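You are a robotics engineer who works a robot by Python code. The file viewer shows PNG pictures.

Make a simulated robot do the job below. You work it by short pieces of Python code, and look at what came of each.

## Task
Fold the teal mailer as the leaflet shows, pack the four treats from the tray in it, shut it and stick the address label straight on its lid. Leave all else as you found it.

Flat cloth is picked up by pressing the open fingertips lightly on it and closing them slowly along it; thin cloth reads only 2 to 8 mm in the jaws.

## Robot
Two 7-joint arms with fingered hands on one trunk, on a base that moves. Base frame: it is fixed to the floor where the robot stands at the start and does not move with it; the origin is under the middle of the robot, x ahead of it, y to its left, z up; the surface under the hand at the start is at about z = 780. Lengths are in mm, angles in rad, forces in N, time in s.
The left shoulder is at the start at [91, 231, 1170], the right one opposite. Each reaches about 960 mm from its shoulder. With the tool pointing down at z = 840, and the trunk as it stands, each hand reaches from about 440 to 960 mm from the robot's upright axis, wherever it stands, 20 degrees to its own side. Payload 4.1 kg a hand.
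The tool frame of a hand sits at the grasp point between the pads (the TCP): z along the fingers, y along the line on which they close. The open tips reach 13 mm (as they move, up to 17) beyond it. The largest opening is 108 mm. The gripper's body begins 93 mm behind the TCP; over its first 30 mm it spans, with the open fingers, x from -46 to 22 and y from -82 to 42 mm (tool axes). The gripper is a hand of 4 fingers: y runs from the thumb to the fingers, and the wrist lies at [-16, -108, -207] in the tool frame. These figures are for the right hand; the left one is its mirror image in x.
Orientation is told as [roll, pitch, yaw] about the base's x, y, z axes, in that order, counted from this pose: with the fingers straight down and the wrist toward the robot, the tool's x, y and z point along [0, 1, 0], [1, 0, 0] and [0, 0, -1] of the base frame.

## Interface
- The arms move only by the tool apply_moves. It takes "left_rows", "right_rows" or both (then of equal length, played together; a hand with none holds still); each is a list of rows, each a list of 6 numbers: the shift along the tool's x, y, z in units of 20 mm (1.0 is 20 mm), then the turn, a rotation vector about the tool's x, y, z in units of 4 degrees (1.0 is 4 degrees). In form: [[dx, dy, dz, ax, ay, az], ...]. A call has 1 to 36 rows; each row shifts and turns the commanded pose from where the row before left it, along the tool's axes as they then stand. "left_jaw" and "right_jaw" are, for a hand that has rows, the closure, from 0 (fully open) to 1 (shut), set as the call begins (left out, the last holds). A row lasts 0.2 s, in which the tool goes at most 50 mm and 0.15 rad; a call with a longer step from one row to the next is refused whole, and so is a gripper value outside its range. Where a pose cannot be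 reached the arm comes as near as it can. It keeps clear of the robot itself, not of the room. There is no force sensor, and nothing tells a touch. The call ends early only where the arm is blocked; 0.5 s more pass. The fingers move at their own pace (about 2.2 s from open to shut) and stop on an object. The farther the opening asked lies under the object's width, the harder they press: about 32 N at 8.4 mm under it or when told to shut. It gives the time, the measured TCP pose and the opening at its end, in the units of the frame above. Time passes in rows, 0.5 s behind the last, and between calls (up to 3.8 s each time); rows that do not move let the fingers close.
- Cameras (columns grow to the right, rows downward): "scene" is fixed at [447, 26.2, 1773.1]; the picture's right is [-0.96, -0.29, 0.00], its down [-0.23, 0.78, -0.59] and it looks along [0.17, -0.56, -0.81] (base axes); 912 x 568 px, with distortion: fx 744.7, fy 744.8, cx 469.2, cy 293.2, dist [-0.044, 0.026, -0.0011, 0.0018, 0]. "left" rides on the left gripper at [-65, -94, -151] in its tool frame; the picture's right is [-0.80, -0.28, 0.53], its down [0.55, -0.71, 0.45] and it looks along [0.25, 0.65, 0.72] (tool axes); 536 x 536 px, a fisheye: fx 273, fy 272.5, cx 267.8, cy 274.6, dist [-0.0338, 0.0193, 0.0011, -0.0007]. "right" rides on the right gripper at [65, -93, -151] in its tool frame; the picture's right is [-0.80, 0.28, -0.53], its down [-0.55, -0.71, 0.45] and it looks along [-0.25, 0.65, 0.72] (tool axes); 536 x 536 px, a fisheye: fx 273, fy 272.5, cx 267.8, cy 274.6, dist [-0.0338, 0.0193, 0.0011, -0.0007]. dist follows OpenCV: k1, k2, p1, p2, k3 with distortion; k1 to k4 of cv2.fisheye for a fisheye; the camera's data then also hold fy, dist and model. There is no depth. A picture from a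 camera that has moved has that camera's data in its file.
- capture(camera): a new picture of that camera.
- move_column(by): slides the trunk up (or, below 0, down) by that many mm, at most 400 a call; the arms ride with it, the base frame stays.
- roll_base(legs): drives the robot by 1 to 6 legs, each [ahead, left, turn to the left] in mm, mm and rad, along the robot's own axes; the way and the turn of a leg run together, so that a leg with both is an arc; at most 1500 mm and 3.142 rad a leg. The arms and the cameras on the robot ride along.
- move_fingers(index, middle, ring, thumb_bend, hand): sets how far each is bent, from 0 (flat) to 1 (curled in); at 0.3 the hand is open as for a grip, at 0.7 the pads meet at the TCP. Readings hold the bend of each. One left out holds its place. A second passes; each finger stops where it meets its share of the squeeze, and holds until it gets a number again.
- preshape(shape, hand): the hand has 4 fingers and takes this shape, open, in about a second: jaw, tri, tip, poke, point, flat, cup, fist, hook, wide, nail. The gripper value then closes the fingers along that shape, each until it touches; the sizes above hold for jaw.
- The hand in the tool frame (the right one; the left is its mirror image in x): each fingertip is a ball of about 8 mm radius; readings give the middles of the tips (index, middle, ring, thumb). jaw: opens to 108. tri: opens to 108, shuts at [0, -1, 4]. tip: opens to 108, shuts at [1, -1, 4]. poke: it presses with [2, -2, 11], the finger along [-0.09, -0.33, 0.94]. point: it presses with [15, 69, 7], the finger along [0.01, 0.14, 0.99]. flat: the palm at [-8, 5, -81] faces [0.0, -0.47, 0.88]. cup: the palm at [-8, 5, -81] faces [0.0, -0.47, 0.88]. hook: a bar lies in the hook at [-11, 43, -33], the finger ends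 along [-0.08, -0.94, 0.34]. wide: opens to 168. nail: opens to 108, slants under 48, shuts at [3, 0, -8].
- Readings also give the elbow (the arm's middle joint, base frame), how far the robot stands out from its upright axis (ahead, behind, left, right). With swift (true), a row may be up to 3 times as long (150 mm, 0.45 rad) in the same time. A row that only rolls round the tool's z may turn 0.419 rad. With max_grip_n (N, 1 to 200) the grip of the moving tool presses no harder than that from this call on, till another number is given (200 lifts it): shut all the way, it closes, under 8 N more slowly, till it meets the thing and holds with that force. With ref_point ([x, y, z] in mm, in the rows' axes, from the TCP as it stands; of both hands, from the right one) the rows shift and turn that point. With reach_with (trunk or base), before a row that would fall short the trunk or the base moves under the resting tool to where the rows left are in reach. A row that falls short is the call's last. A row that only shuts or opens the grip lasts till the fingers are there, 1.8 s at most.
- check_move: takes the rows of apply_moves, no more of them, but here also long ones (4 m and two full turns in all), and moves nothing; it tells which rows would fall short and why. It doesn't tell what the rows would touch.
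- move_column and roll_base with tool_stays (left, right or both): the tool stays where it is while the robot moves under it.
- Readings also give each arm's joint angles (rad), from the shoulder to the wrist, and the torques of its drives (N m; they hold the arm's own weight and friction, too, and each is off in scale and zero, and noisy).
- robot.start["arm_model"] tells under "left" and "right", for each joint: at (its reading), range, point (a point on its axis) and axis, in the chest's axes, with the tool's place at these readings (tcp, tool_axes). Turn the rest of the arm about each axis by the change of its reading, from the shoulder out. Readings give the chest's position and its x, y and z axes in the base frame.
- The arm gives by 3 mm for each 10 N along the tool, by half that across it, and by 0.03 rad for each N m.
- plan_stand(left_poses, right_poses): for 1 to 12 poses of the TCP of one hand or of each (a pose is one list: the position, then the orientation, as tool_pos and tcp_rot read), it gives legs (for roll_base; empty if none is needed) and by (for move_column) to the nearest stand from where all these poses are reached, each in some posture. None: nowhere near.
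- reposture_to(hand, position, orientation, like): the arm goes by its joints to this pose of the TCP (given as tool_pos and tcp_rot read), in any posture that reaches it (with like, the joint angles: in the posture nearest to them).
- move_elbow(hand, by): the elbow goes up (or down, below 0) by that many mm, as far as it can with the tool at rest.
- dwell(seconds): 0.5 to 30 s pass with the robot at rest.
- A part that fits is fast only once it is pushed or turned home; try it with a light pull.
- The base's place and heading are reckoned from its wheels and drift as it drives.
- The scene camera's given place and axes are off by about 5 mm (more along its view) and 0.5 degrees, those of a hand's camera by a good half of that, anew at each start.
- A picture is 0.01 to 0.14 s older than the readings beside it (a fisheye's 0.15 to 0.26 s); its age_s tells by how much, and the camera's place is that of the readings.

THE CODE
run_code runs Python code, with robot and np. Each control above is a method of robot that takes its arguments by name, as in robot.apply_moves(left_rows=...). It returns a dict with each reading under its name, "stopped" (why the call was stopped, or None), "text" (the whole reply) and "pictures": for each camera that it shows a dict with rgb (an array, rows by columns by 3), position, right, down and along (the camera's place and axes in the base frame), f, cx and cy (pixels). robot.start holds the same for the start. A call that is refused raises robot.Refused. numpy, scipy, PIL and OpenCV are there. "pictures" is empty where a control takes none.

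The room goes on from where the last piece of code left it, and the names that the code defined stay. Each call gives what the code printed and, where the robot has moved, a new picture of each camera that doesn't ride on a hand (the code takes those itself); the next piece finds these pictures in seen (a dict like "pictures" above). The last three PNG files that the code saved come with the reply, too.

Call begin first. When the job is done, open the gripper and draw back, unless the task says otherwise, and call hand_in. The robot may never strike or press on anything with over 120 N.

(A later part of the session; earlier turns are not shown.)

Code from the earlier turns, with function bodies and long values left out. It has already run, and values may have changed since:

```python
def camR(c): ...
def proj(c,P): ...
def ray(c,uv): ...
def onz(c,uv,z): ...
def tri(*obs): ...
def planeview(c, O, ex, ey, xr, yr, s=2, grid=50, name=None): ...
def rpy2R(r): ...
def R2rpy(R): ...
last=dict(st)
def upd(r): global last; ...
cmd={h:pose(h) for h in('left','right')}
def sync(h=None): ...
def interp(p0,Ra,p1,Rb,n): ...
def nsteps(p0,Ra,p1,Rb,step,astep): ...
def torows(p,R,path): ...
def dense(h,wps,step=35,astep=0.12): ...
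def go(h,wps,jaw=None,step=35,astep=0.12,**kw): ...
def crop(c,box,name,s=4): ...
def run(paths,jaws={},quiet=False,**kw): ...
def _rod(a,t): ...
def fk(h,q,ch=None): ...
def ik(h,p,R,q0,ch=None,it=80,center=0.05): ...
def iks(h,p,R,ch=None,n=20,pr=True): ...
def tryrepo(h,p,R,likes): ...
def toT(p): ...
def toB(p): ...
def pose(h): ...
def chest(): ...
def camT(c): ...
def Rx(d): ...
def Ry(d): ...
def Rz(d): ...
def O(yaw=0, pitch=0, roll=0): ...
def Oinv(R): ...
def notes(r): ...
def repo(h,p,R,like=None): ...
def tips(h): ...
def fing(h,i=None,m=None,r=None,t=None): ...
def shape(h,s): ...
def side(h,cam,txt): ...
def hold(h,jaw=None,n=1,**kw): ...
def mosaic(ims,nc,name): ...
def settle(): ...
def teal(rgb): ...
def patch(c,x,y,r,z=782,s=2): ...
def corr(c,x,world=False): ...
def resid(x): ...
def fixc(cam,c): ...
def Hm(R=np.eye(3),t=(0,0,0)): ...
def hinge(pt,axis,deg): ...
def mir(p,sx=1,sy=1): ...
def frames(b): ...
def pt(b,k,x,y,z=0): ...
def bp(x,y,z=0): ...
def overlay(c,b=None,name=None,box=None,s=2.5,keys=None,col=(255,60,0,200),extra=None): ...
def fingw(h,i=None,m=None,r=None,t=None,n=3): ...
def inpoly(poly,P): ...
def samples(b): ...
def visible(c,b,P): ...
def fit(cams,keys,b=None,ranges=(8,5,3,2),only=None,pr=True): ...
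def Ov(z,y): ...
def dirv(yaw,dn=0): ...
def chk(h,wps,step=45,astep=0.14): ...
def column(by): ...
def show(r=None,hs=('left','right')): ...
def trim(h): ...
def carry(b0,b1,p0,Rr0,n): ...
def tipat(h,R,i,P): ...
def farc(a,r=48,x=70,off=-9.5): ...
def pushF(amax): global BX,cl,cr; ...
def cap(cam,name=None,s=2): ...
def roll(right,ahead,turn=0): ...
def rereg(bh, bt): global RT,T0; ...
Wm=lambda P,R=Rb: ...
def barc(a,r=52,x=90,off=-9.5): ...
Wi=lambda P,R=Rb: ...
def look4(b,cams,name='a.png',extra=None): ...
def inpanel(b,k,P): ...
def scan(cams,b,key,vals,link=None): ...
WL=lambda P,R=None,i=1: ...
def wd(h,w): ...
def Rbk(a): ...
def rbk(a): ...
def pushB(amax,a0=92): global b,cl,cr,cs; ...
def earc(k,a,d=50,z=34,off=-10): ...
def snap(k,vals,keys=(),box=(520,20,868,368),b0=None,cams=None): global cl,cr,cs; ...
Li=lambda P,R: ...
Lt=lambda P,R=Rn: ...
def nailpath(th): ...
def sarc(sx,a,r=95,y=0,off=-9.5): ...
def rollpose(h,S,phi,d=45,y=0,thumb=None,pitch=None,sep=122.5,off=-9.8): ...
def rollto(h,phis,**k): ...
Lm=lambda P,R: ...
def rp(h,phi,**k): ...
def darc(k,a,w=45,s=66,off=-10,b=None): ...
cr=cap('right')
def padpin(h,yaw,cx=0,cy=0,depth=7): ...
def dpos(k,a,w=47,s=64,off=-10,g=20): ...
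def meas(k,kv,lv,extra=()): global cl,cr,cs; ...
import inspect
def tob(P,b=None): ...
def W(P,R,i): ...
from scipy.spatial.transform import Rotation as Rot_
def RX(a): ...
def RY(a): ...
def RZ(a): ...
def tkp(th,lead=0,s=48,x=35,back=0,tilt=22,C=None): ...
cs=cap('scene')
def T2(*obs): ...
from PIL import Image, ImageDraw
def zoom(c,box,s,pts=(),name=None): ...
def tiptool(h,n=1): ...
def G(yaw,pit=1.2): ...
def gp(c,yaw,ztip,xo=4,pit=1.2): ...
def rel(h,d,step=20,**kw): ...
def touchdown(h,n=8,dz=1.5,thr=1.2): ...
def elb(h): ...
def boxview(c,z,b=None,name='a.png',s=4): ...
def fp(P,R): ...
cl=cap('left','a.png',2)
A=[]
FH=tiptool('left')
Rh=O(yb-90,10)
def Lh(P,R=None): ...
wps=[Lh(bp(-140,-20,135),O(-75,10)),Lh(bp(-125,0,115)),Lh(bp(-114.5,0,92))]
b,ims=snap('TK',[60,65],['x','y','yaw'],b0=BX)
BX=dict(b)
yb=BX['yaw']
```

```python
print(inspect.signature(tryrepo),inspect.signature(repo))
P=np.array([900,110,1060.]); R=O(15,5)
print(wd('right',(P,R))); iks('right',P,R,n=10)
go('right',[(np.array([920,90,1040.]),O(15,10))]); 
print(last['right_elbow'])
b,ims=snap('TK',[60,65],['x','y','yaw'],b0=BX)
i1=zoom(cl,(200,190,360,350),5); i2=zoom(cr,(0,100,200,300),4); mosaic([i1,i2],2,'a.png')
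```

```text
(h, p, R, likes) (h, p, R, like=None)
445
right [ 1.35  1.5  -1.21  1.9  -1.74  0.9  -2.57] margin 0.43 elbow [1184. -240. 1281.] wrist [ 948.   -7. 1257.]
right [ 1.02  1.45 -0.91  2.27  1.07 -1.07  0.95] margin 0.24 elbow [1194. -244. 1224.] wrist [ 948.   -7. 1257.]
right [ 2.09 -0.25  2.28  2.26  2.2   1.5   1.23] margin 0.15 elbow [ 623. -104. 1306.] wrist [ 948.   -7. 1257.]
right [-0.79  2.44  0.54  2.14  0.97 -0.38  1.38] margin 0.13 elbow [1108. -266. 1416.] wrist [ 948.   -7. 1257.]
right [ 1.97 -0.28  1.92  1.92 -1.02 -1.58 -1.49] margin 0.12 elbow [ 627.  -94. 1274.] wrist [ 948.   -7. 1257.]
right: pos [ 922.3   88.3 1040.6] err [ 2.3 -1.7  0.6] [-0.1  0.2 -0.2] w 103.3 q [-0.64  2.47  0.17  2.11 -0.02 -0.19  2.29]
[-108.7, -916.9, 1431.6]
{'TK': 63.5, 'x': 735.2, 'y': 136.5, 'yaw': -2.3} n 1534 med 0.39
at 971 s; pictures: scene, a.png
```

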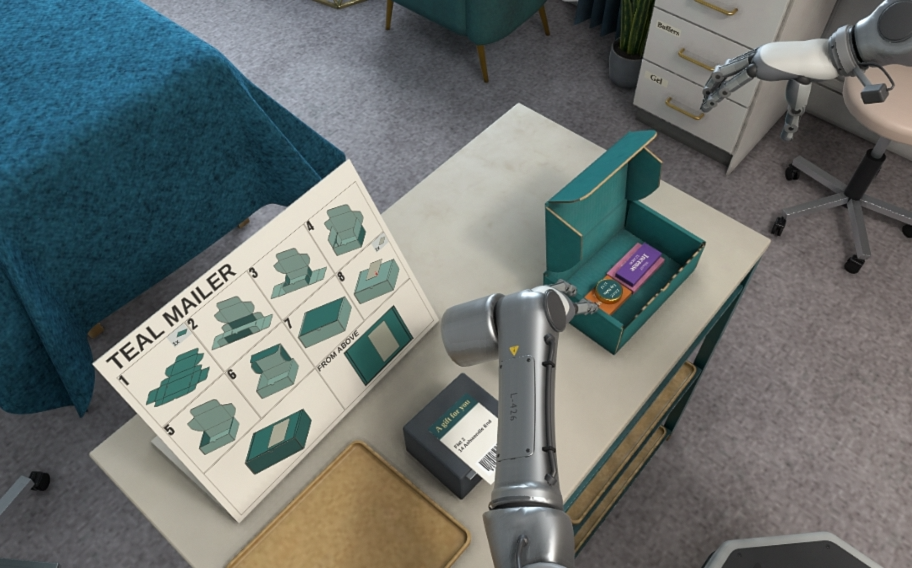

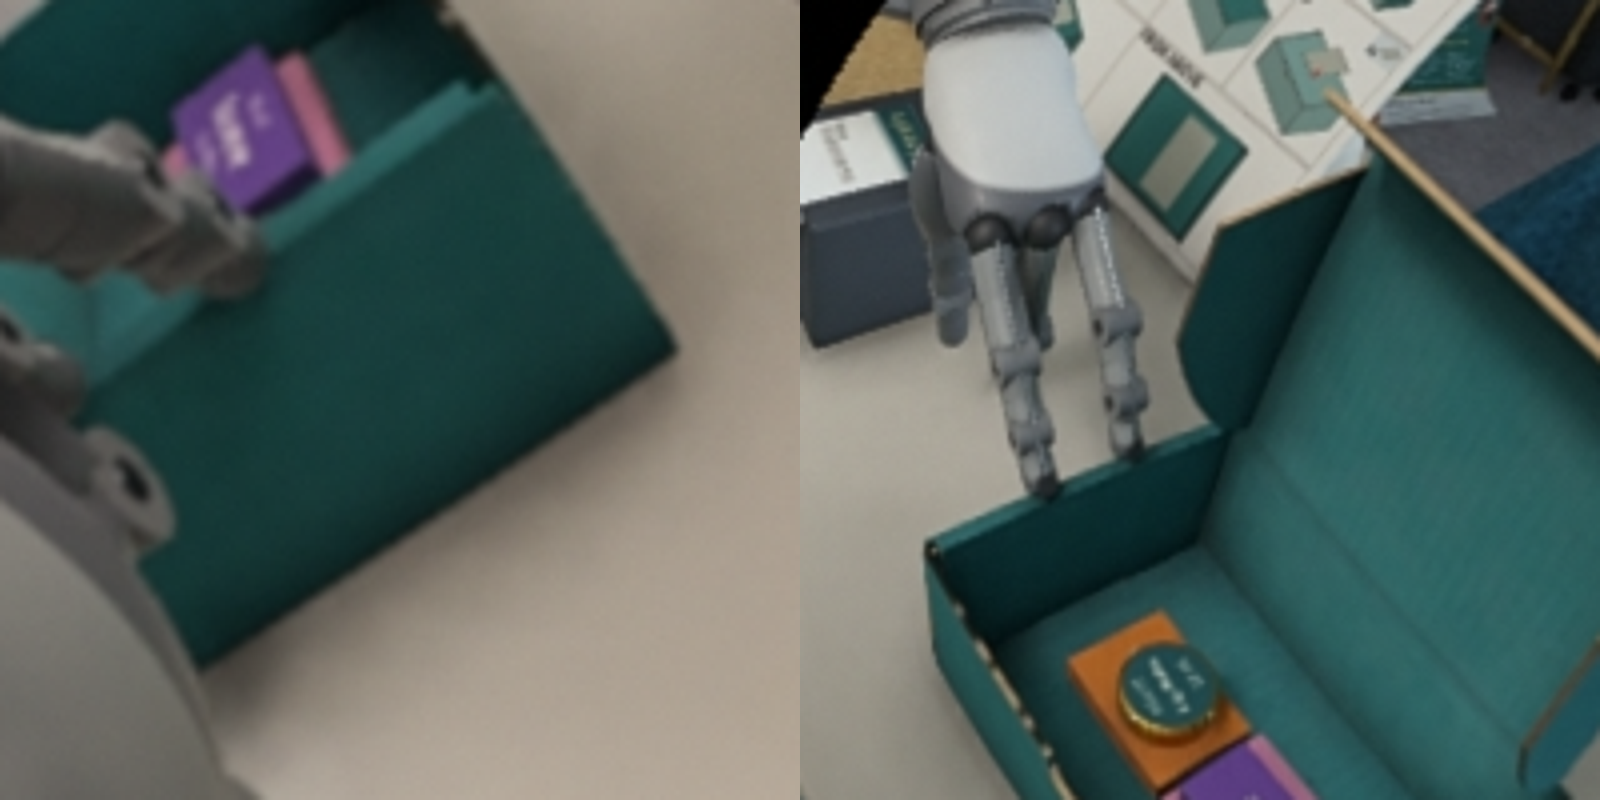

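```python
rel('left',(0,0,-2)); print([tob(t).round(1) for t in tips('left')[[0,2]]])
go('right',[(np.array([1080,80,1080.]),O(10,15))])
tryrepo('right',np.array([1080,80,1080.]),O(10,15),[[0.9,1.4,-0.9,2.0,0.9,-0.8,0.6]])
show()
```

```text
left: pos [540.5 135.1 835.9] err [ 1.6 -0.7  4.2] [ 0.1 -0.8  0.3] w 130.8 q [ 0.92  0.73 -0.9   1.61  1.74 -1.04 -0.84]
[array([-113.9,  -20.4,   76.2]), array([-115.4,   19.6,   77.5])]
right: pos [1081.9   79.6 1081.1] err [ 1.9 -0.4  1.1] [-0.4 -0.1 -0.2] w 103.3 q [-0.18  2.21 -0.32  1.96 -0.05  0.04  2.1 ]
right: pos [1080.9   79.3 1078.6] err [ 0.9 -0.7 -1.4] [-0.   0.2 -0.1] w 103.3 q [ 0.37  1.97 -0.57  2.19  1.09 -0.41  0.88]
left: pos [541.8 134.4 835.7] err [ 2.8 -1.5  4. ] [ 0.4 -1.   0. ] w 130.5 q [ 0.92  0.73 -0.9   1.6   1.74 -1.04 -0.86]
right: pos [1080.9   79.3 1078.6] err [ 0.9 -0.7 -1.4] [-0.   0.2 -0.1] w 103.3 q [ 0.37  1.97 -0.57  2.19  1.09 -0.41  0.88]
at 976 s; pictures: scene
```

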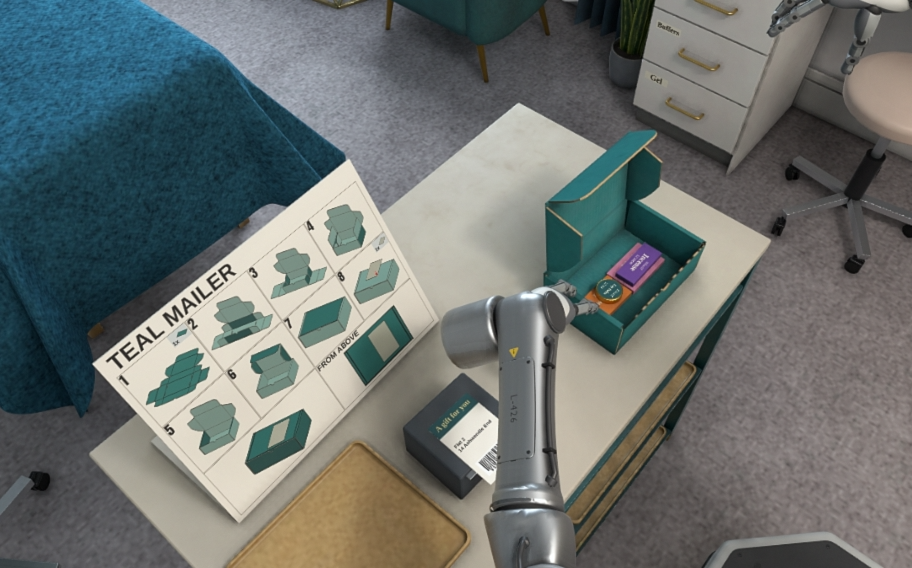

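```python
BX=dict(b); yb=BX['yaw']
def hinge(b): 
    a=np.radians(90-b['B']); return np.array([71+71.5*np.sin(a),71.5*np.cos(a)])
def uv_(l): a=np.radians(l); return np.array([-np.sin(a),np.cos(a)]),np.array([np.cos(a),np.sin(a)])
def GR(pit): return O(yb,pit)@RY(5)
FR=tiptool('right'); print(FR.round(1), last['right_grip_width'])
def lidp(l,d,pit,w=104,off=10,x=4,H=None):
    H=hinge(BX) if H is None else H
    u,n=uv_(l); Q=H+d*u+off*n; R=GR(pit)
    return (bp(x,Q[0],Q[1])-R@np.array([-0.5,w/2+8.3,4.4]),R)
w0=lidp(-6.6,122,3,off=22)
wps=[(np.array([900,170,1110.]),GR(8)),(w0[0]+np.array([0,0,85]),w0[1]),w0]
path1=[lidp(l,122-max(0,l-10)*0.5,3-max(0,l)*10/55) for l in range(-5,56,5)]
r_=chk('right',wps+path1)
for w in wps+path1[::3]: print(w[0].round(),wd('right',w))
```

```text
[[  9.4  60.6   4.3]
 [-10.8  62.4   3. ]
 [-26.6  61.    1.3]
 [ -6.8 -60.7   1.8]] 103.3
Traceback (most recent call last):
  File "code147", line 10, in lidp
    return (bp(x,Q[0],Q[1])-R@np.array([-0.5,w/2+8.3,4.4]),R)
            ~~^^^^^^^^^^^^^
  File "code20", line 32, in bp
    def bp(x,y,z=0): return pt(BX,'base',x,y,z)
                            ~~^^^^^^^^^^^^^^^^^
  File "code20", line 31, in pt
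    def pt(b,k,x,y,z=0): return (frames(b)[k]@np.array([x,y,z,1.]))[:3]
                                 ~~~~~~^^^
  File "code20", line 23, in frames
    M['F']=W@hinge((0,-71),(-1,0,0),b['F']); M['B']=W@hinge((0,71),(1,0,0),b['B'])
             ~~~~~^^^^^^^^^^^^^^^^^^^^^^^^^
TypeError: hinge() takes 1 positional argument but 3 were given
at 976 s; pictures: none, as the robot has not moved
```

```python
def hinge(p,ax,a):
    M=np.eye(4); R=Rot_.from_rotvec(np.array(ax,float)*np.radians(a)).as_matrix()
    p=np.array([p[0],p[1],p[2] if len(p)>2 else 0.]); M[:3,:3]=R; M[:3,3]=p-R@p; return M
def lidH(b): 
    a=np.radians(90-b['B']); return np.array([71+71.5*np.sin(a),71.5*np.cos(a)])
def lidp(l,d,pit,w=104,off=10,x=4,H=None):
    H=lidH(BX) if H is None else H
    u,n=uv_(l); Q=H+d*u+off*n; R=GR(pit)
    return (bp(x,Q[0],Q[1])-R@np.array([-0.5,w/2+8.3,4.4]),R)
print(tob(pt(BX,'LID',0,71+71.5+139.6,0)), tob(pt(BX,'TK',0,71+71.5+139.6+65,0)), tob(pt(BX,'LID',0,71+71.5,0)),lidH(BX))
w0=lidp(-6.6,122,3,off=22)
wps=[(np.array([900,170,1110.]),GR(8)),(w0[0]+np.array([0,0,85]),w0[1]),w0]
path1=[lidp(l,122-max(0,l-10)*0.5,3-max(0,l)*10/55) for l in range(-5,56,5)]
r_=chk('right',wps+path1)
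for w in wps+path1[::3]: print(w[0].round(),wd('right',w))
cs=cap('scene'); look4(BX,[cs,cl])
```

```text
[ -0.          96.12958604 209.5979885 ] [ -0.          42.11950347 245.56427549] [-0.         79.2146584  71.02654403] [79.21591026 71.02639523]
24 every row is in reach
right fingertips at the last pose, as now bent (base frame): [[426.0, -741.0, 919.0], [418.0, -758.0, 917.0], [411.0, -773.0, 919.0], [310.0, -702.0, 935.0]]
[ 900.  170. 1110.] 473
[ 741.  191. 1058.] 503
[741. 191. 973.] 498
[741. 176. 975.] 483
[739. 144. 978.] 458
[738. 116. 967.] 441
[737.  95. 950.] 430
[737.  80. 930.] 428
at 976 s; pictures: scene, a.png
```

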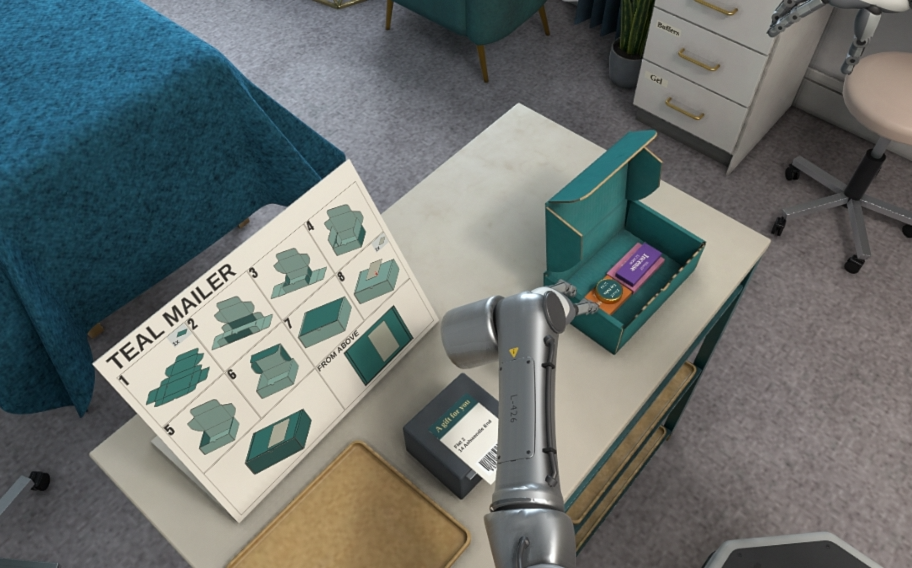

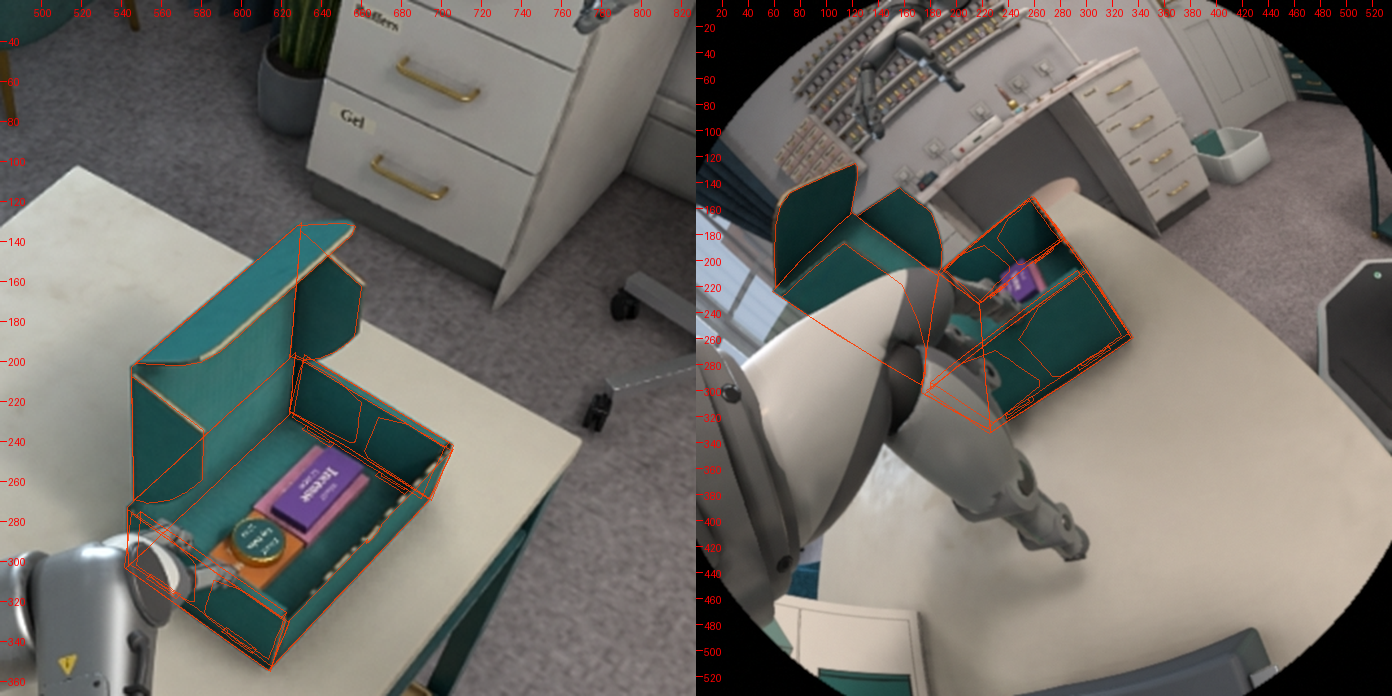

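```python
go('right',wps[:2],step=30); trim('right')
go('right',[(w0[0]+np.array([0,0,8]),w0[1])],step=12); trim('right')
print([tob(t).round(1) for t in tips('right')]); show()
b,ims=snap('TK',[55,60,65,70],['LID','B','x','y','yaw'],b0=BX)
look4(b,[cs,cl,cr])
```

```text
right: pos [ 739.2  191.3 1060.1] err [-2.1  0.4  2.1] [ 0.2  0.1 -0.2] w 103.3 q [ 1.17  0.85 -0.9   2.    0.83 -1.57  1.32]
right: pos [743.9 191.6 979.7] err [ 2.5  0.7 -1.3] [-0.3 -0.2  0.4] w 103.3 q [ 1.04  0.83 -0.96  1.99  0.69 -1.47  1.32]
[array([ -5.3, 113.2, 198.2]), array([ 15. , 114.9, 197.8]), array([ 30.9, 113.5, 198. ]), array([ 10.7,  -8.1, 192.8])]
left: pos [539.3 136.5 835. ] err [0.4 0.6 3.3] [ 0.5 -1.   0.3] w 131.1 q [ 0.92  0.73 -0.9   1.61  1.74 -1.03 -0.85]
right: pos [741.7 188.7 980.4] err [ 0.3 -2.2 -0.6] [ 0.   0.2 -0.2] w 103.3 q [ 1.04  0.82 -0.96  2.    0.68 -1.48  1.34]
{'TK': 59.9, 'LID': -0.0, 'B': 83.3, 'x': 736.8, 'y': 137.3, 'yaw': -2.4} n 1232 med 0.49
at 984 s; pictures: scene, a.png
```

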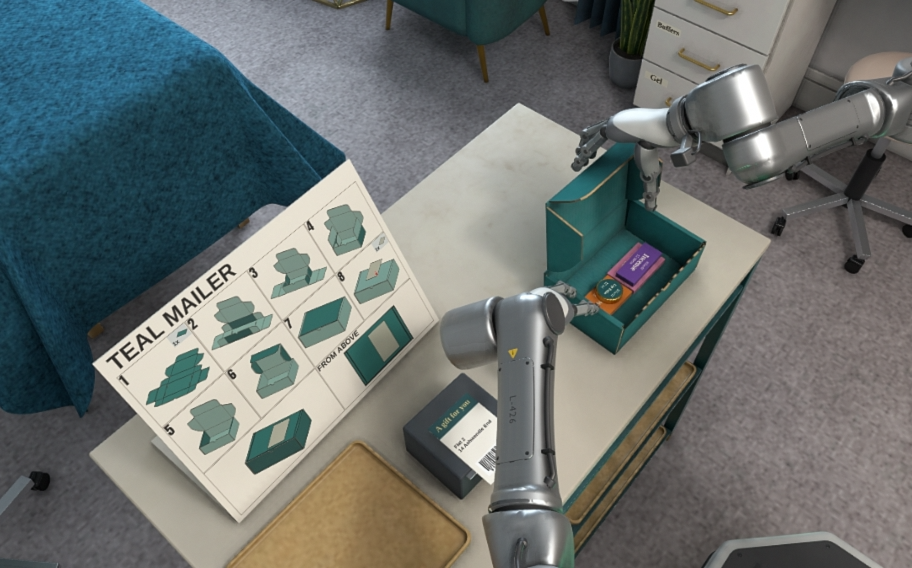

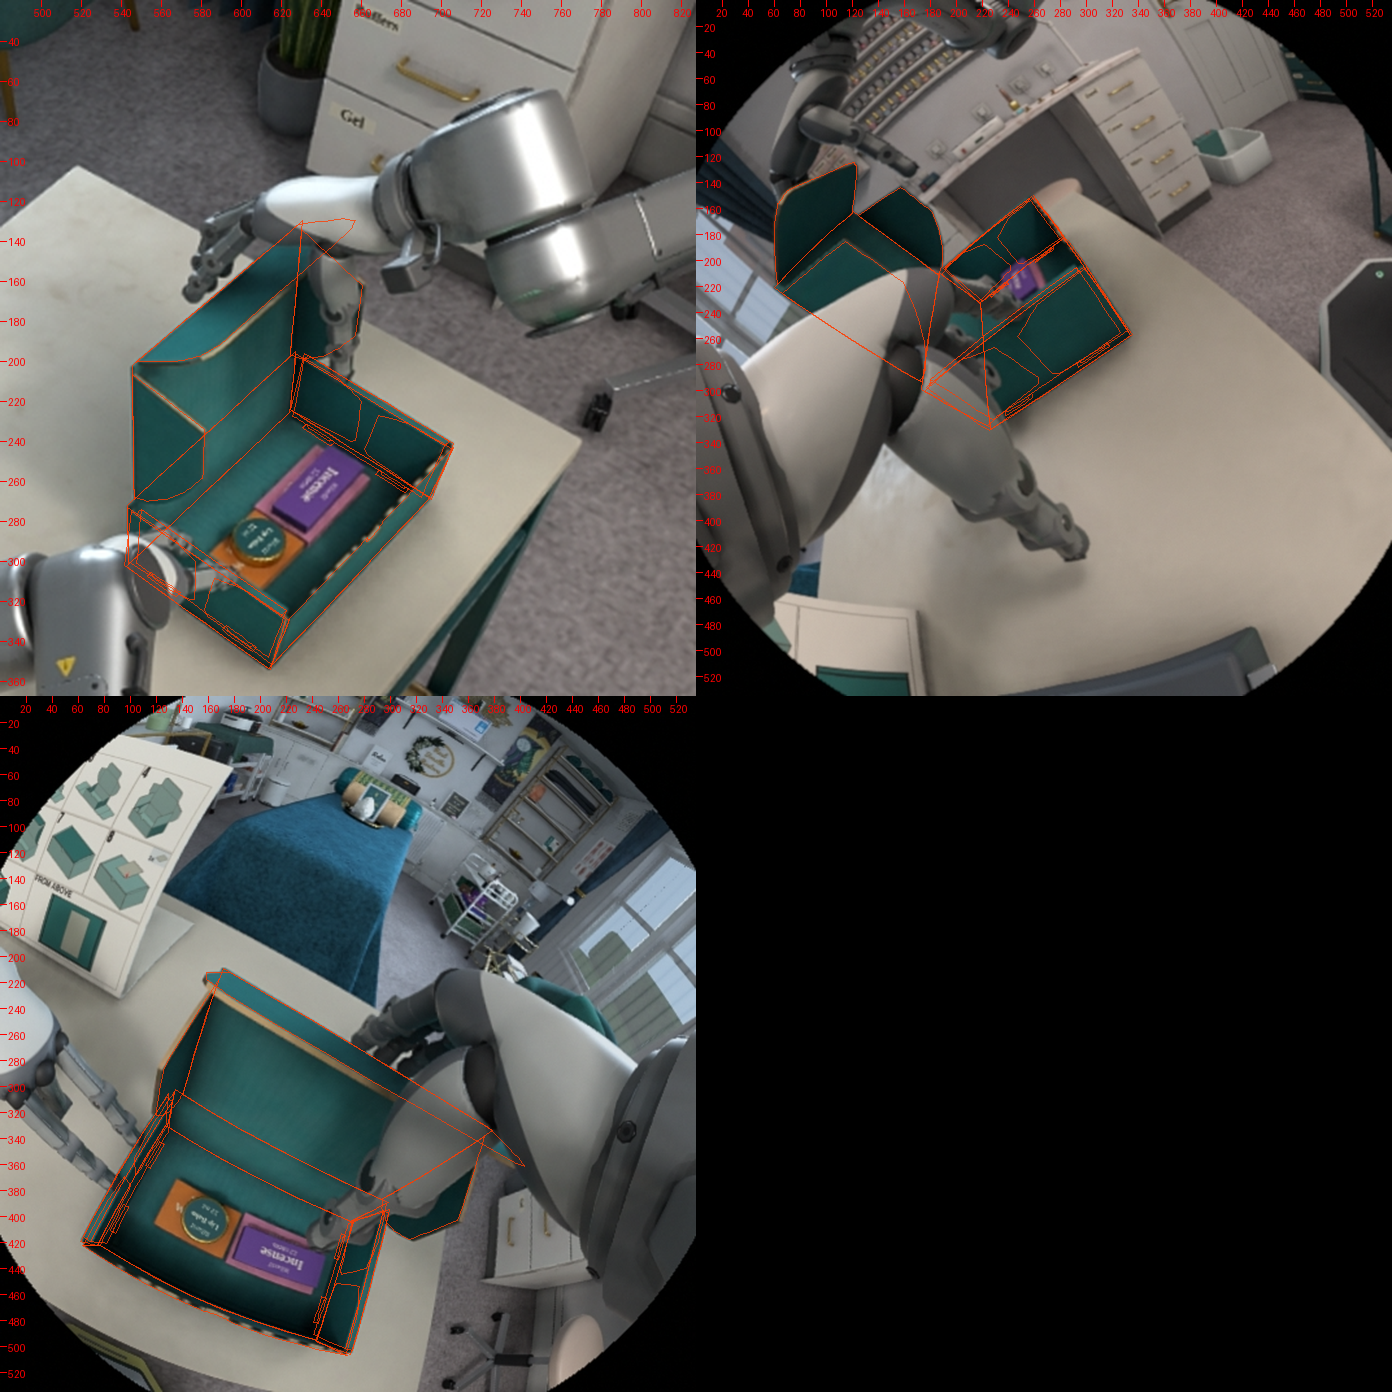

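```python
def lp1(l): return lidp(l,124-max(0,l-10)*0.5,3-max(0,l)*10/55)
go('right',[lidp(-6.6,125,3,off=14)]+[lp1(l) for l in range(-5,31,5)],step=8)
print([tob(t).round(1) for t in tips('right')]); show()
b0=dict(BX); b0['TK']=64
b,ims=snap('LID',range(20,50,3),['TK','B','x','y','yaw'],b0=b0)
look4(b,[cs,cl,cr])
```

```text
right: pos [738.3 108.6 962.9] err [ 0.4  1.5 -0.9] [ 0.7  0.2 -0.2] w 102.8 q [ 0.97  0.87 -0.96  2.23  0.72 -1.61  1.46]
[array([ -3.7,  25.6, 174.4]), array([ 14.9,  34.5, 175. ]), array([ 30.8,  33.1, 175.3]), array([ 10.7, -88.5, 180.4])]
left: pos [539.7 136.8 835.3] err [0.8 0.9 3.6] [ 0.3 -0.8  0.2] w 132.0 q [ 0.92  0.73 -0.9   1.61  1.74 -1.03 -0.84]
right: pos [738.3 108.6 962.9] err [ 0.4  1.5 -0.9] [ 0.7  0.2 -0.2] w 102.8 q [ 0.97  0.87 -0.96  2.23  0.72 -1.61  1.46]
{'LID': 26.9, 'TK': 68.0, 'B': 90.4, 'x': 738.3, 'y': 135.2, 'yaw': -2.9} n 952 med 0.46
at 988 s; pictures: scene, a.png
```

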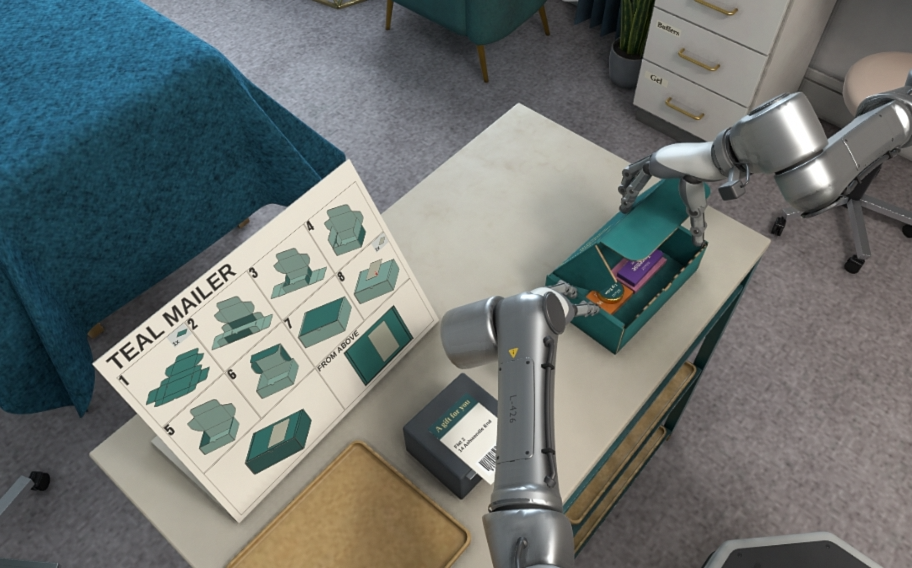

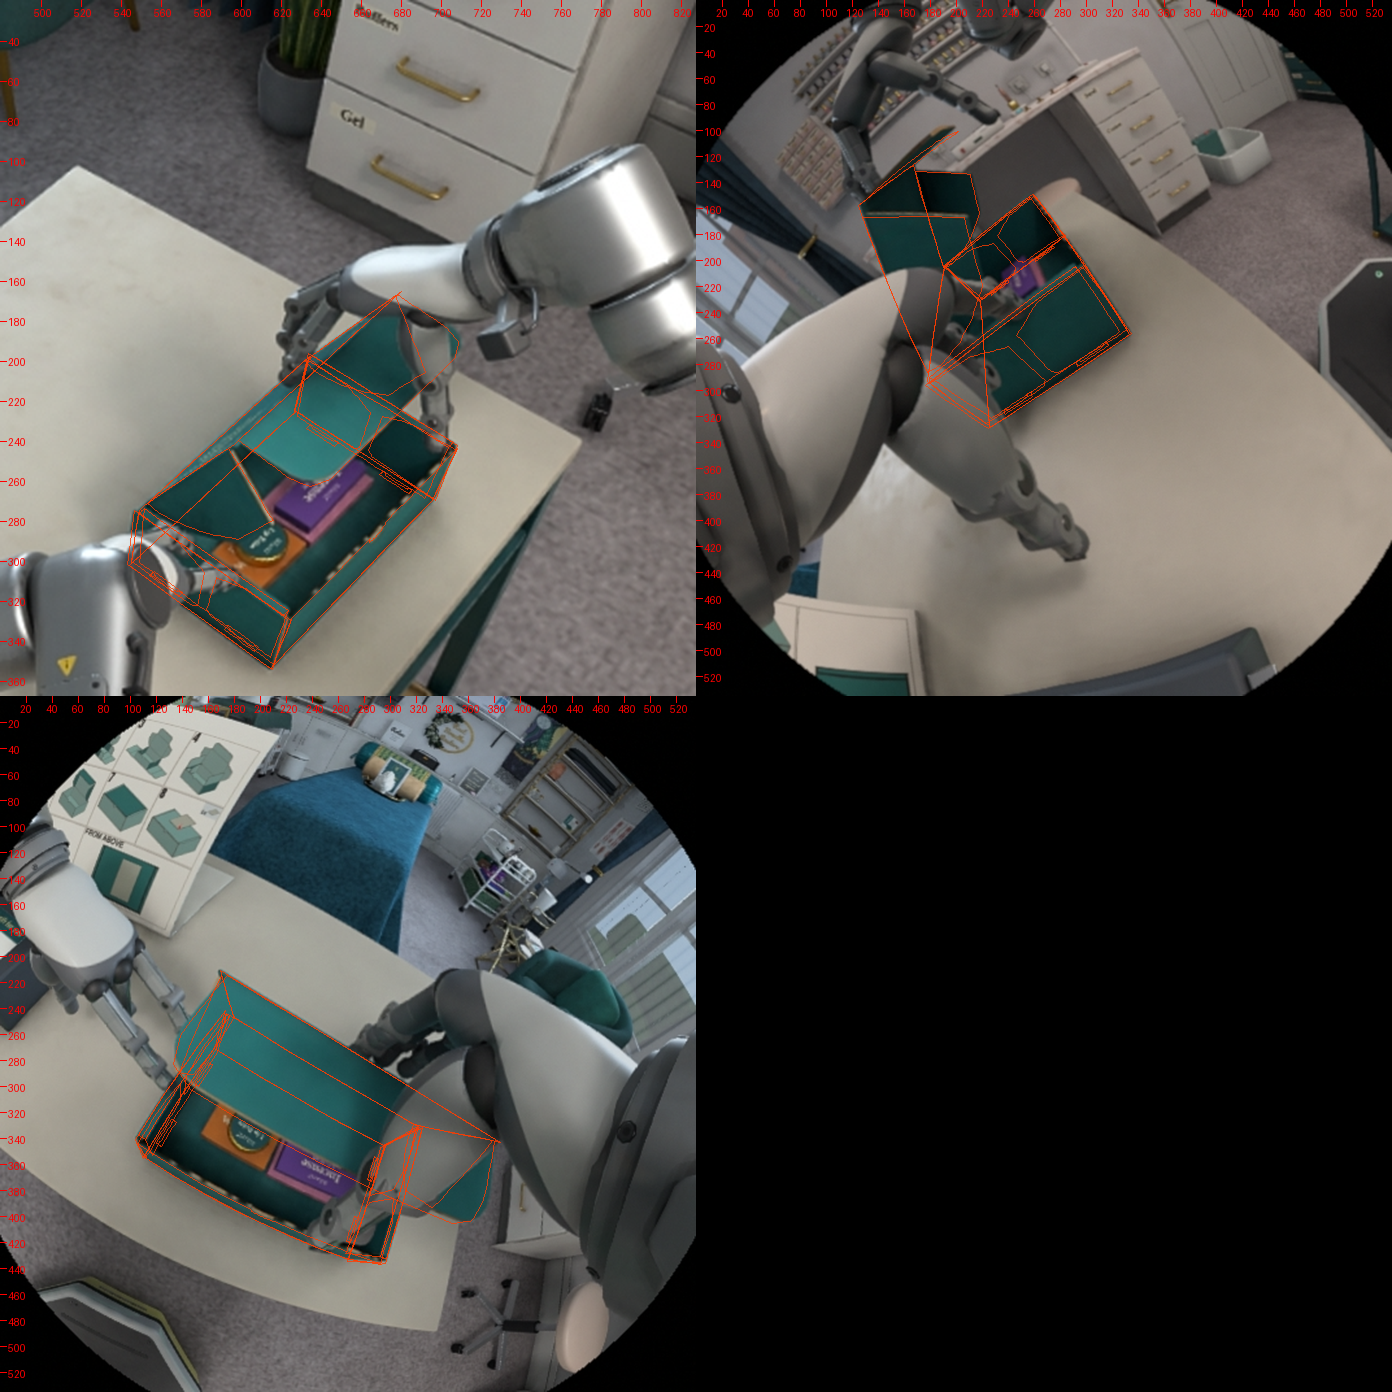

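```python
i1=zoom(cl,(200,190,360,350),5); i2=zoom(cr,(80,220,240,380),5); i3=zoom(cs,(530,250,630,350),8)
mosaic([i1,i2,i3],3,'a.png')
b,ims=snap('LID',range(24,32,2),['TK','B','x','y','yaw','F','DL','DR'],b0=b)
print([tob(t,b).round(1) for t in tips('left')[[0,2]]])
```

```text
{'LID': 27.3, 'TK': 63.9, 'B': 90.0, 'x': 738.2, 'y': 134.6, 'yaw': -2.9, 'F': 90.4, 'DL': 89.8, 'DR': 91.5} n 1029 med 0.43
[array([-117.1,  -20. ,   76.5]), array([-118. ,   20.7,   77.1])]
at 989 s; pictures: scene
```

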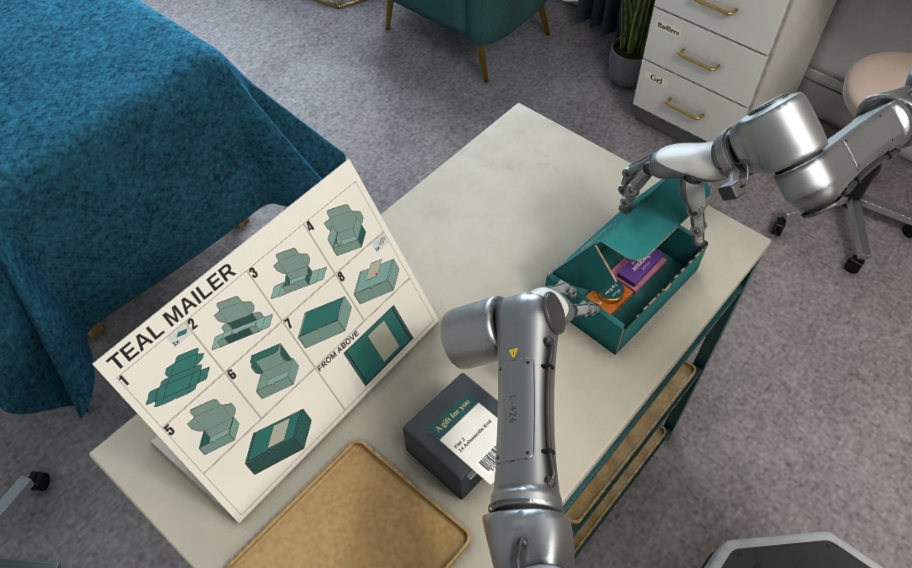

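```python
i1=zoom(cl,(200,190,360,350),5); i2=zoom(cr,(80,220,240,380),5); i3=zoom(cs,(530,250,630,350),8)
im=Image.new('RGB',(1600,1600)); im.paste(i1,(0,0)); im.paste(i2,(800,0)); im.paste(i3,(0,800)); im.save('z.png')
```

```text
at 989 s; pictures: z.png
```

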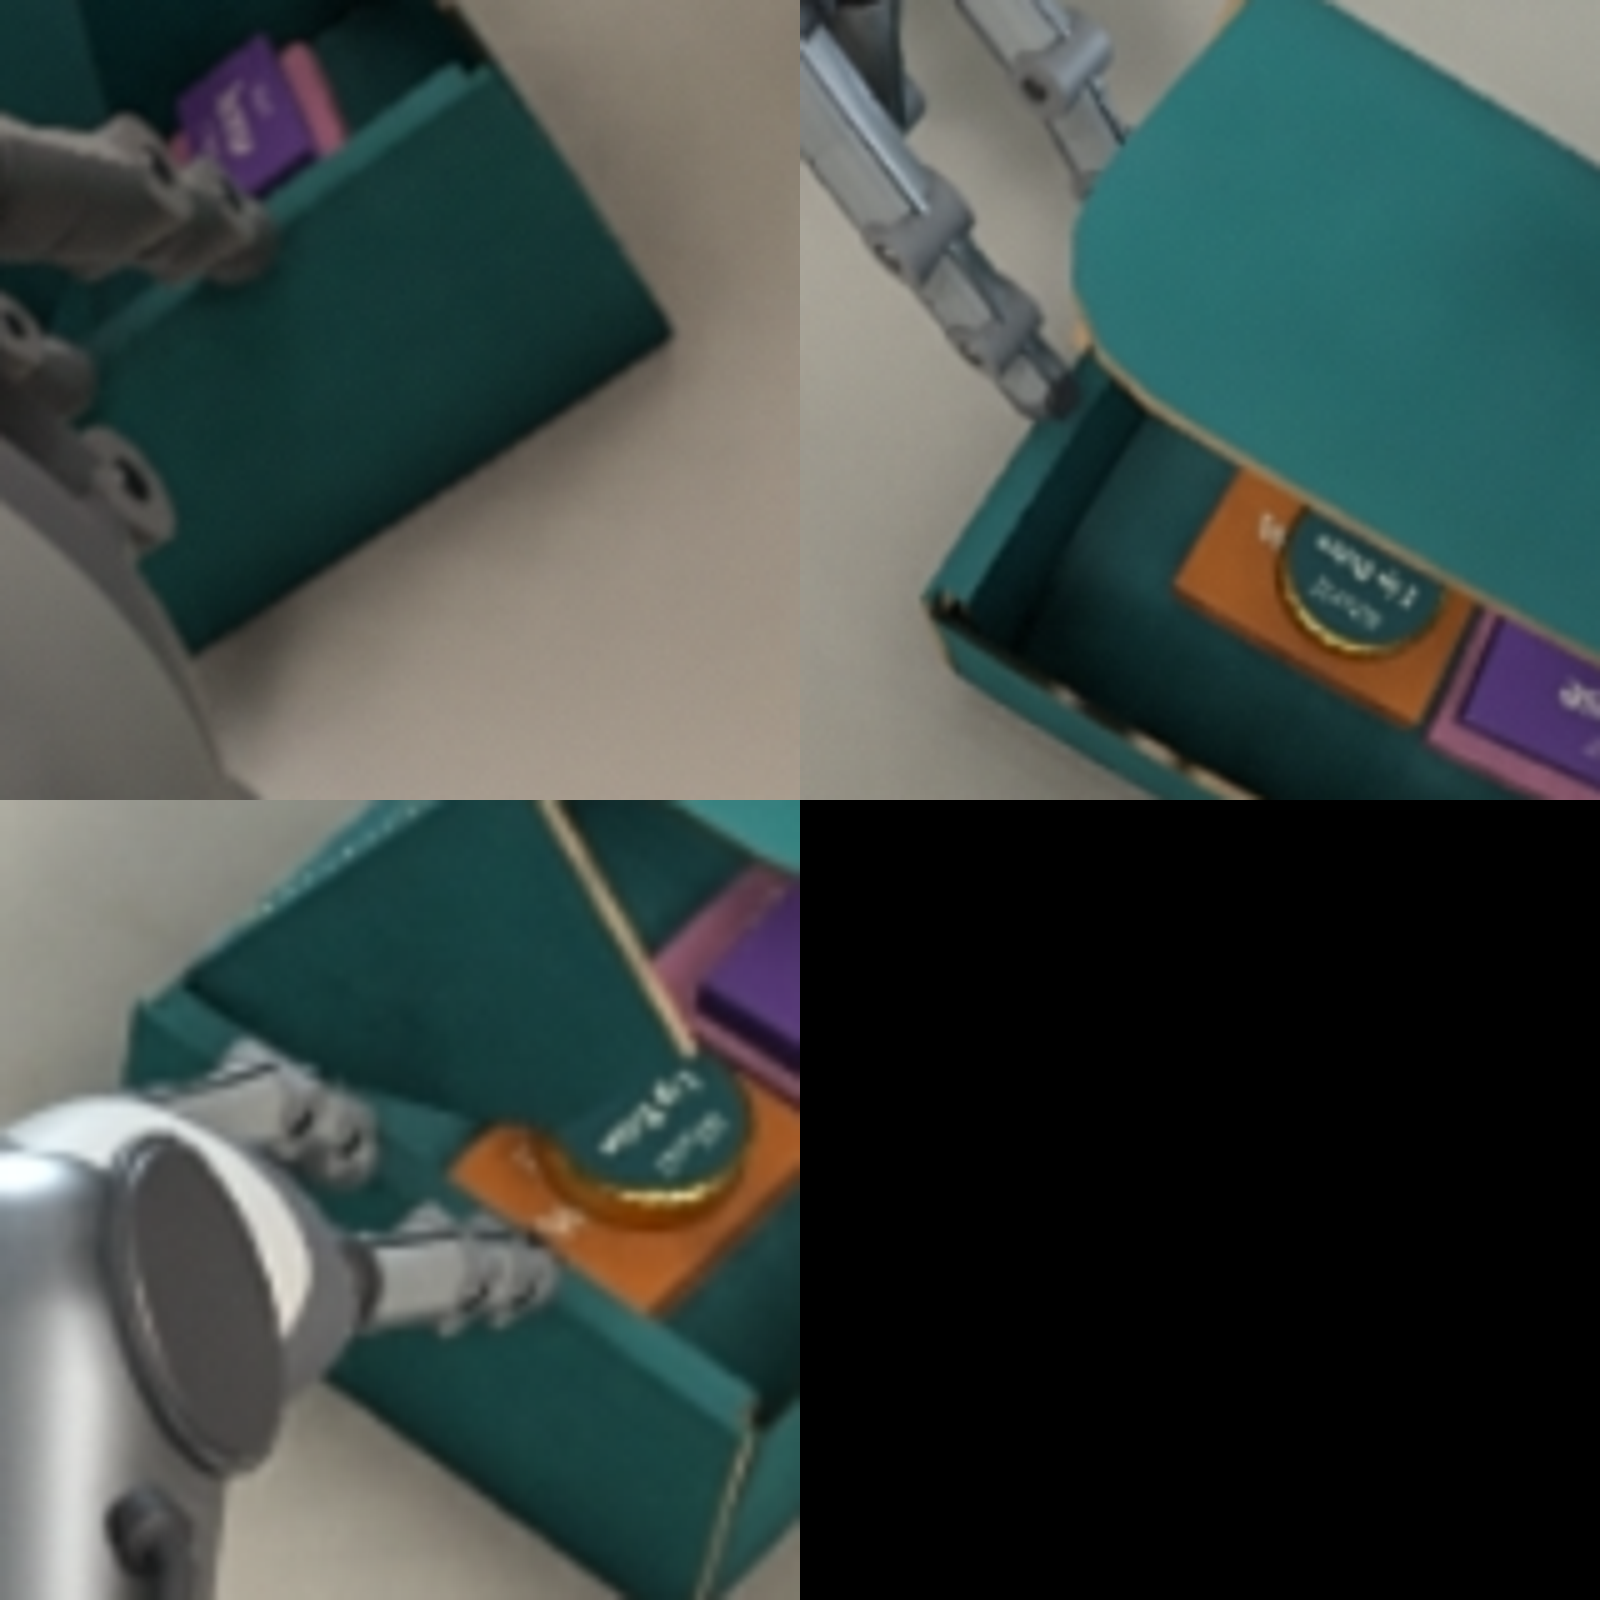

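```python
BX=dict(b); yb=BX['yaw']
def lp1(l): return lidp(l,110-(l-28)*0.45,-2-(l-28)*0.25)
print((lp1(28)[0]-cmd['right'][0]).round(1))
go('right',[lp1(l) for l in range(32,53,4)],step=8)
print([tob(t).round(1) for t in tips('right')]); show()
b,ims=snap('LID',range(44,62,2),['TK','B','x','y','yaw','F'],b0=b)
look4(b,[cs,cl,cr])
print([tob(t,b).round(1) for t in tips('left')[[0,2]]])
```

```text
[ 2.6 -4.6 -1.9]
right: pos [738.8  74.2 936.8] err [-0.3 -0.1  1.6] [ 1.5  0.  -0.4] w 104.8 q [ 0.93  0.87 -0.98  2.28  0.76 -1.64  1.51]
[array([ -5.3,  -0.5, 144.3]), array([ 14.5,   1.2, 143.8]), array([ 30.4,  -0.3, 144.2]), array([  11.2, -123.5,  160.6])]
left: pos [540.3 134.  831.9] err [ 1.4 -1.9  0.2] [ 0.3 -0.2  0.1] w 130.8 q [ 0.92  0.73 -0.91  1.61  1.73 -1.04 -0.84]
right: pos [738.8  74.2 936.8] err [-0.3 -0.1  1.6] [ 1.5  0.  -0.4] w 104.8 q [ 0.93  0.87 -0.98  2.28  0.76 -1.64  1.51]
{'LID': 48.8, 'TK': 63.7, 'B': 85.3, 'x': 742.0, 'y': 131.3, 'yaw': -3.3, 'F': 92.9} n 307 med 0.72
[array([-121.1,  -21.1,   71.5]), array([-122.3,   17.7,   71.4])]
at 994 s; pictures: scene, a.png
```

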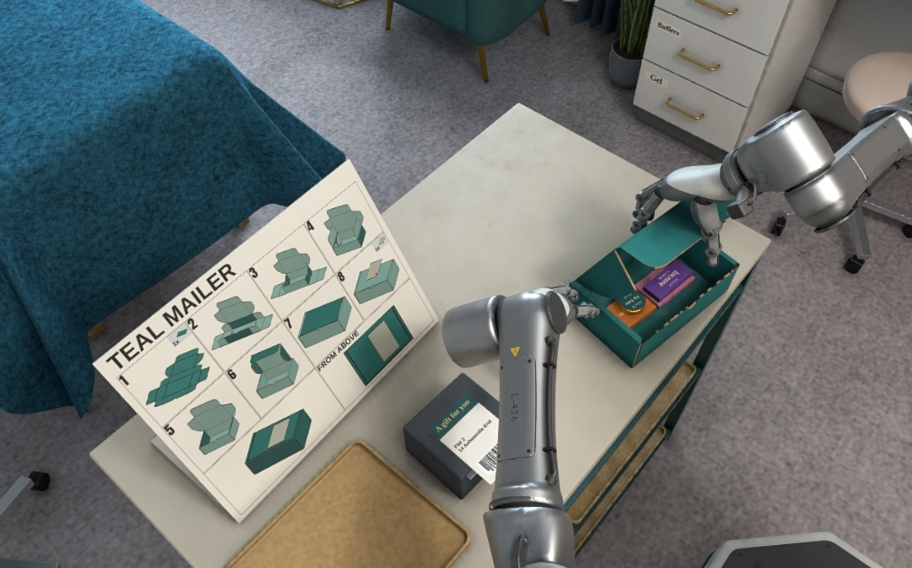

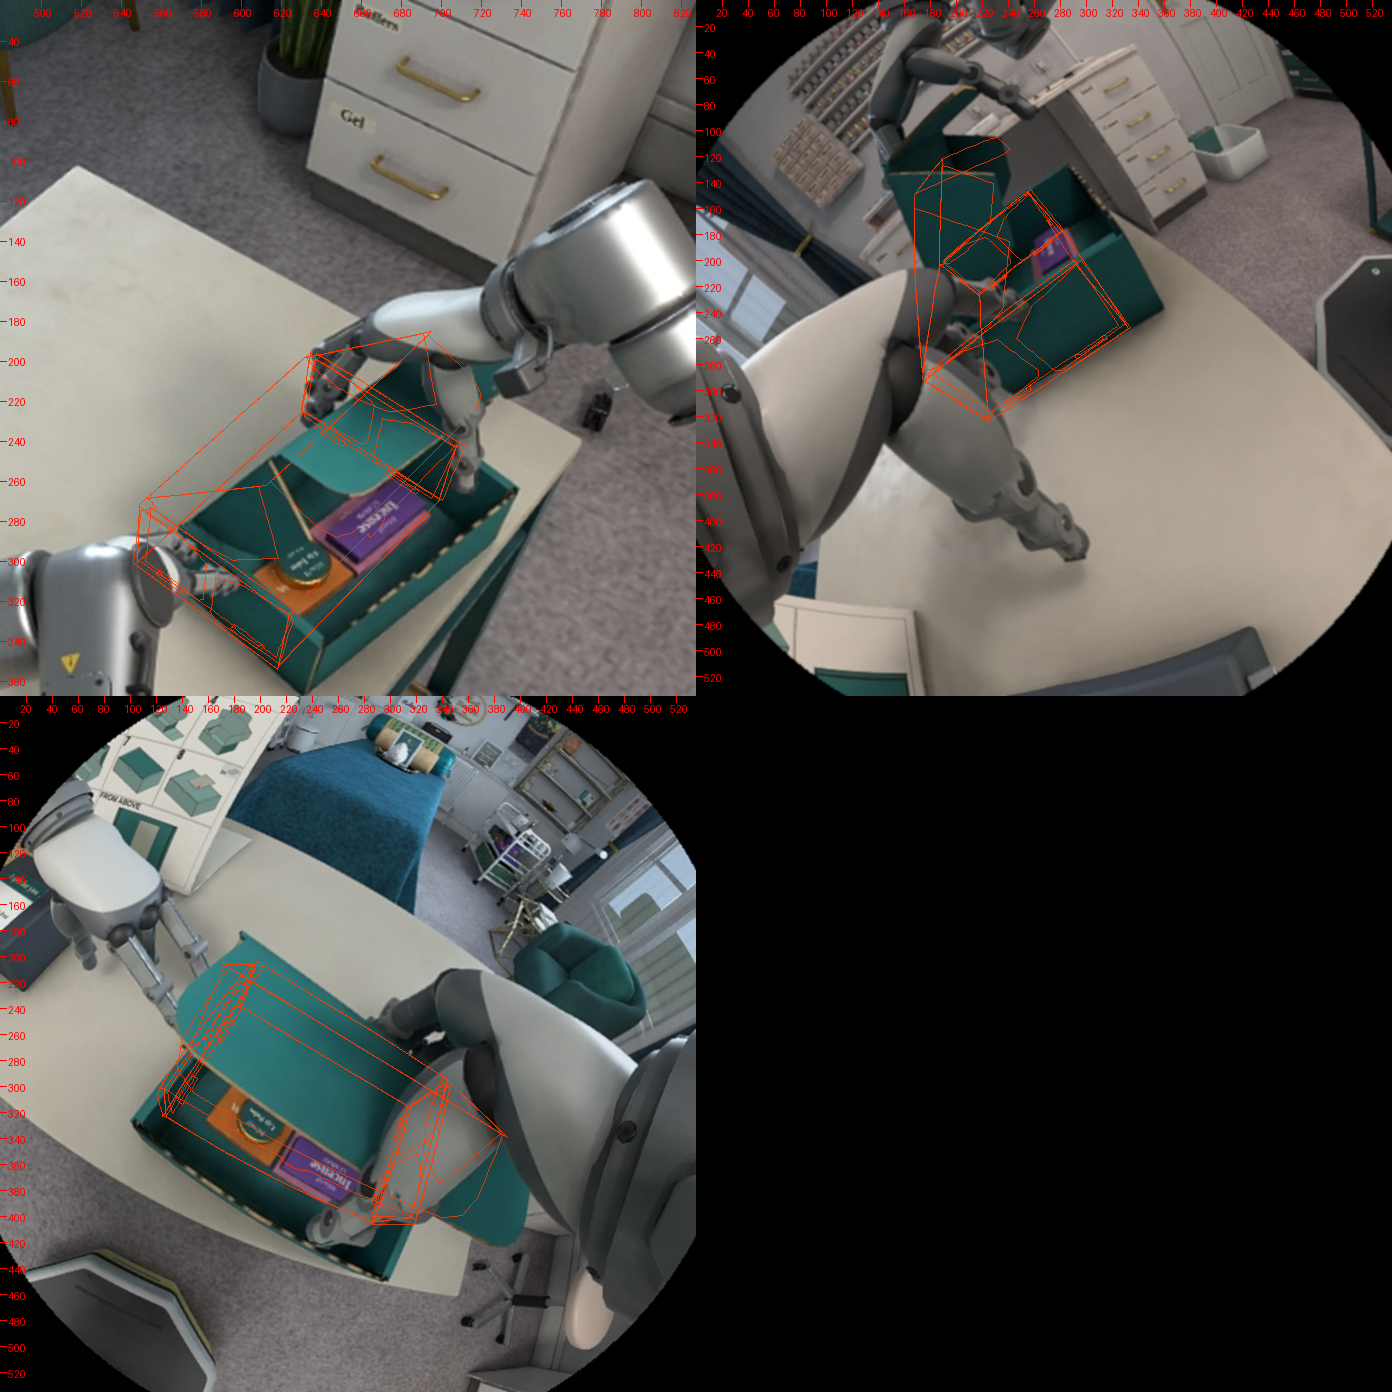

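```python
b0=dict(BX); b0.update(x=746,y=92,yaw=-6,LID=22,B=90,F=89,TK=64)
best=None
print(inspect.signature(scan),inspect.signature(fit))
P=[onz(cs,(633.5,367.5),782),onz(cs,(739,264),853.5),onz(cs,(642,342),853.5),onz(cs,(568.5,282),853.5)]
print(np.round(P,1))
```

```text
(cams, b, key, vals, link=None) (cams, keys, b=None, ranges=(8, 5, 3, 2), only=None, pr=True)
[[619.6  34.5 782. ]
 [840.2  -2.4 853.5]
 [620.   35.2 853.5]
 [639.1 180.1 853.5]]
at 994 s; pictures: none, as the robot has not moved
```

```python
b0=dict(BX); b0.update(x=741.5,y=88,yaw=-9,LID=24,B=90,F=89,TK=64)
b,ims=snap('LID',range(14,40,2),['TK','B','x','y','yaw','F'],b0=b0)
b,ims=snap('LID',[b['LID']],['TK','B','x','y','yaw','F','pit','z'],b0=b)
look4(b,[cs,cl,cr])
print([tob(t,b).round(1) for t in tips('left')[[0,2]]],[tob(t,b).round(1) for t in tips('right')])
```

```text
{'LID': 22.7, 'TK': 63.9, 'B': 90.7, 'x': 741.5, 'y': 87.2, 'yaw': -9.7, 'F': 90.7} n 967 med 0.42
{'LID': 23.1, 'TK': 63.7, 'B': 90.4, 'x': 741.5, 'y': 87.2, 'yaw': -9.7, 'F': 90.7, 'pit': 0.0, 'z': 781.9} n 977 med 0.4
[array([-124.9,    9.1,   71.7]), array([-130.3,   47.6,   71.5])] [array([-15.6,  45.5, 144. ]), array([  2.5,  49.5, 143.7]), array([ 18.4,  49.9, 144.1]), array([ 12.5, -70.3, 158.3])]
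at 1002 s; pictures: scene, a.png
```

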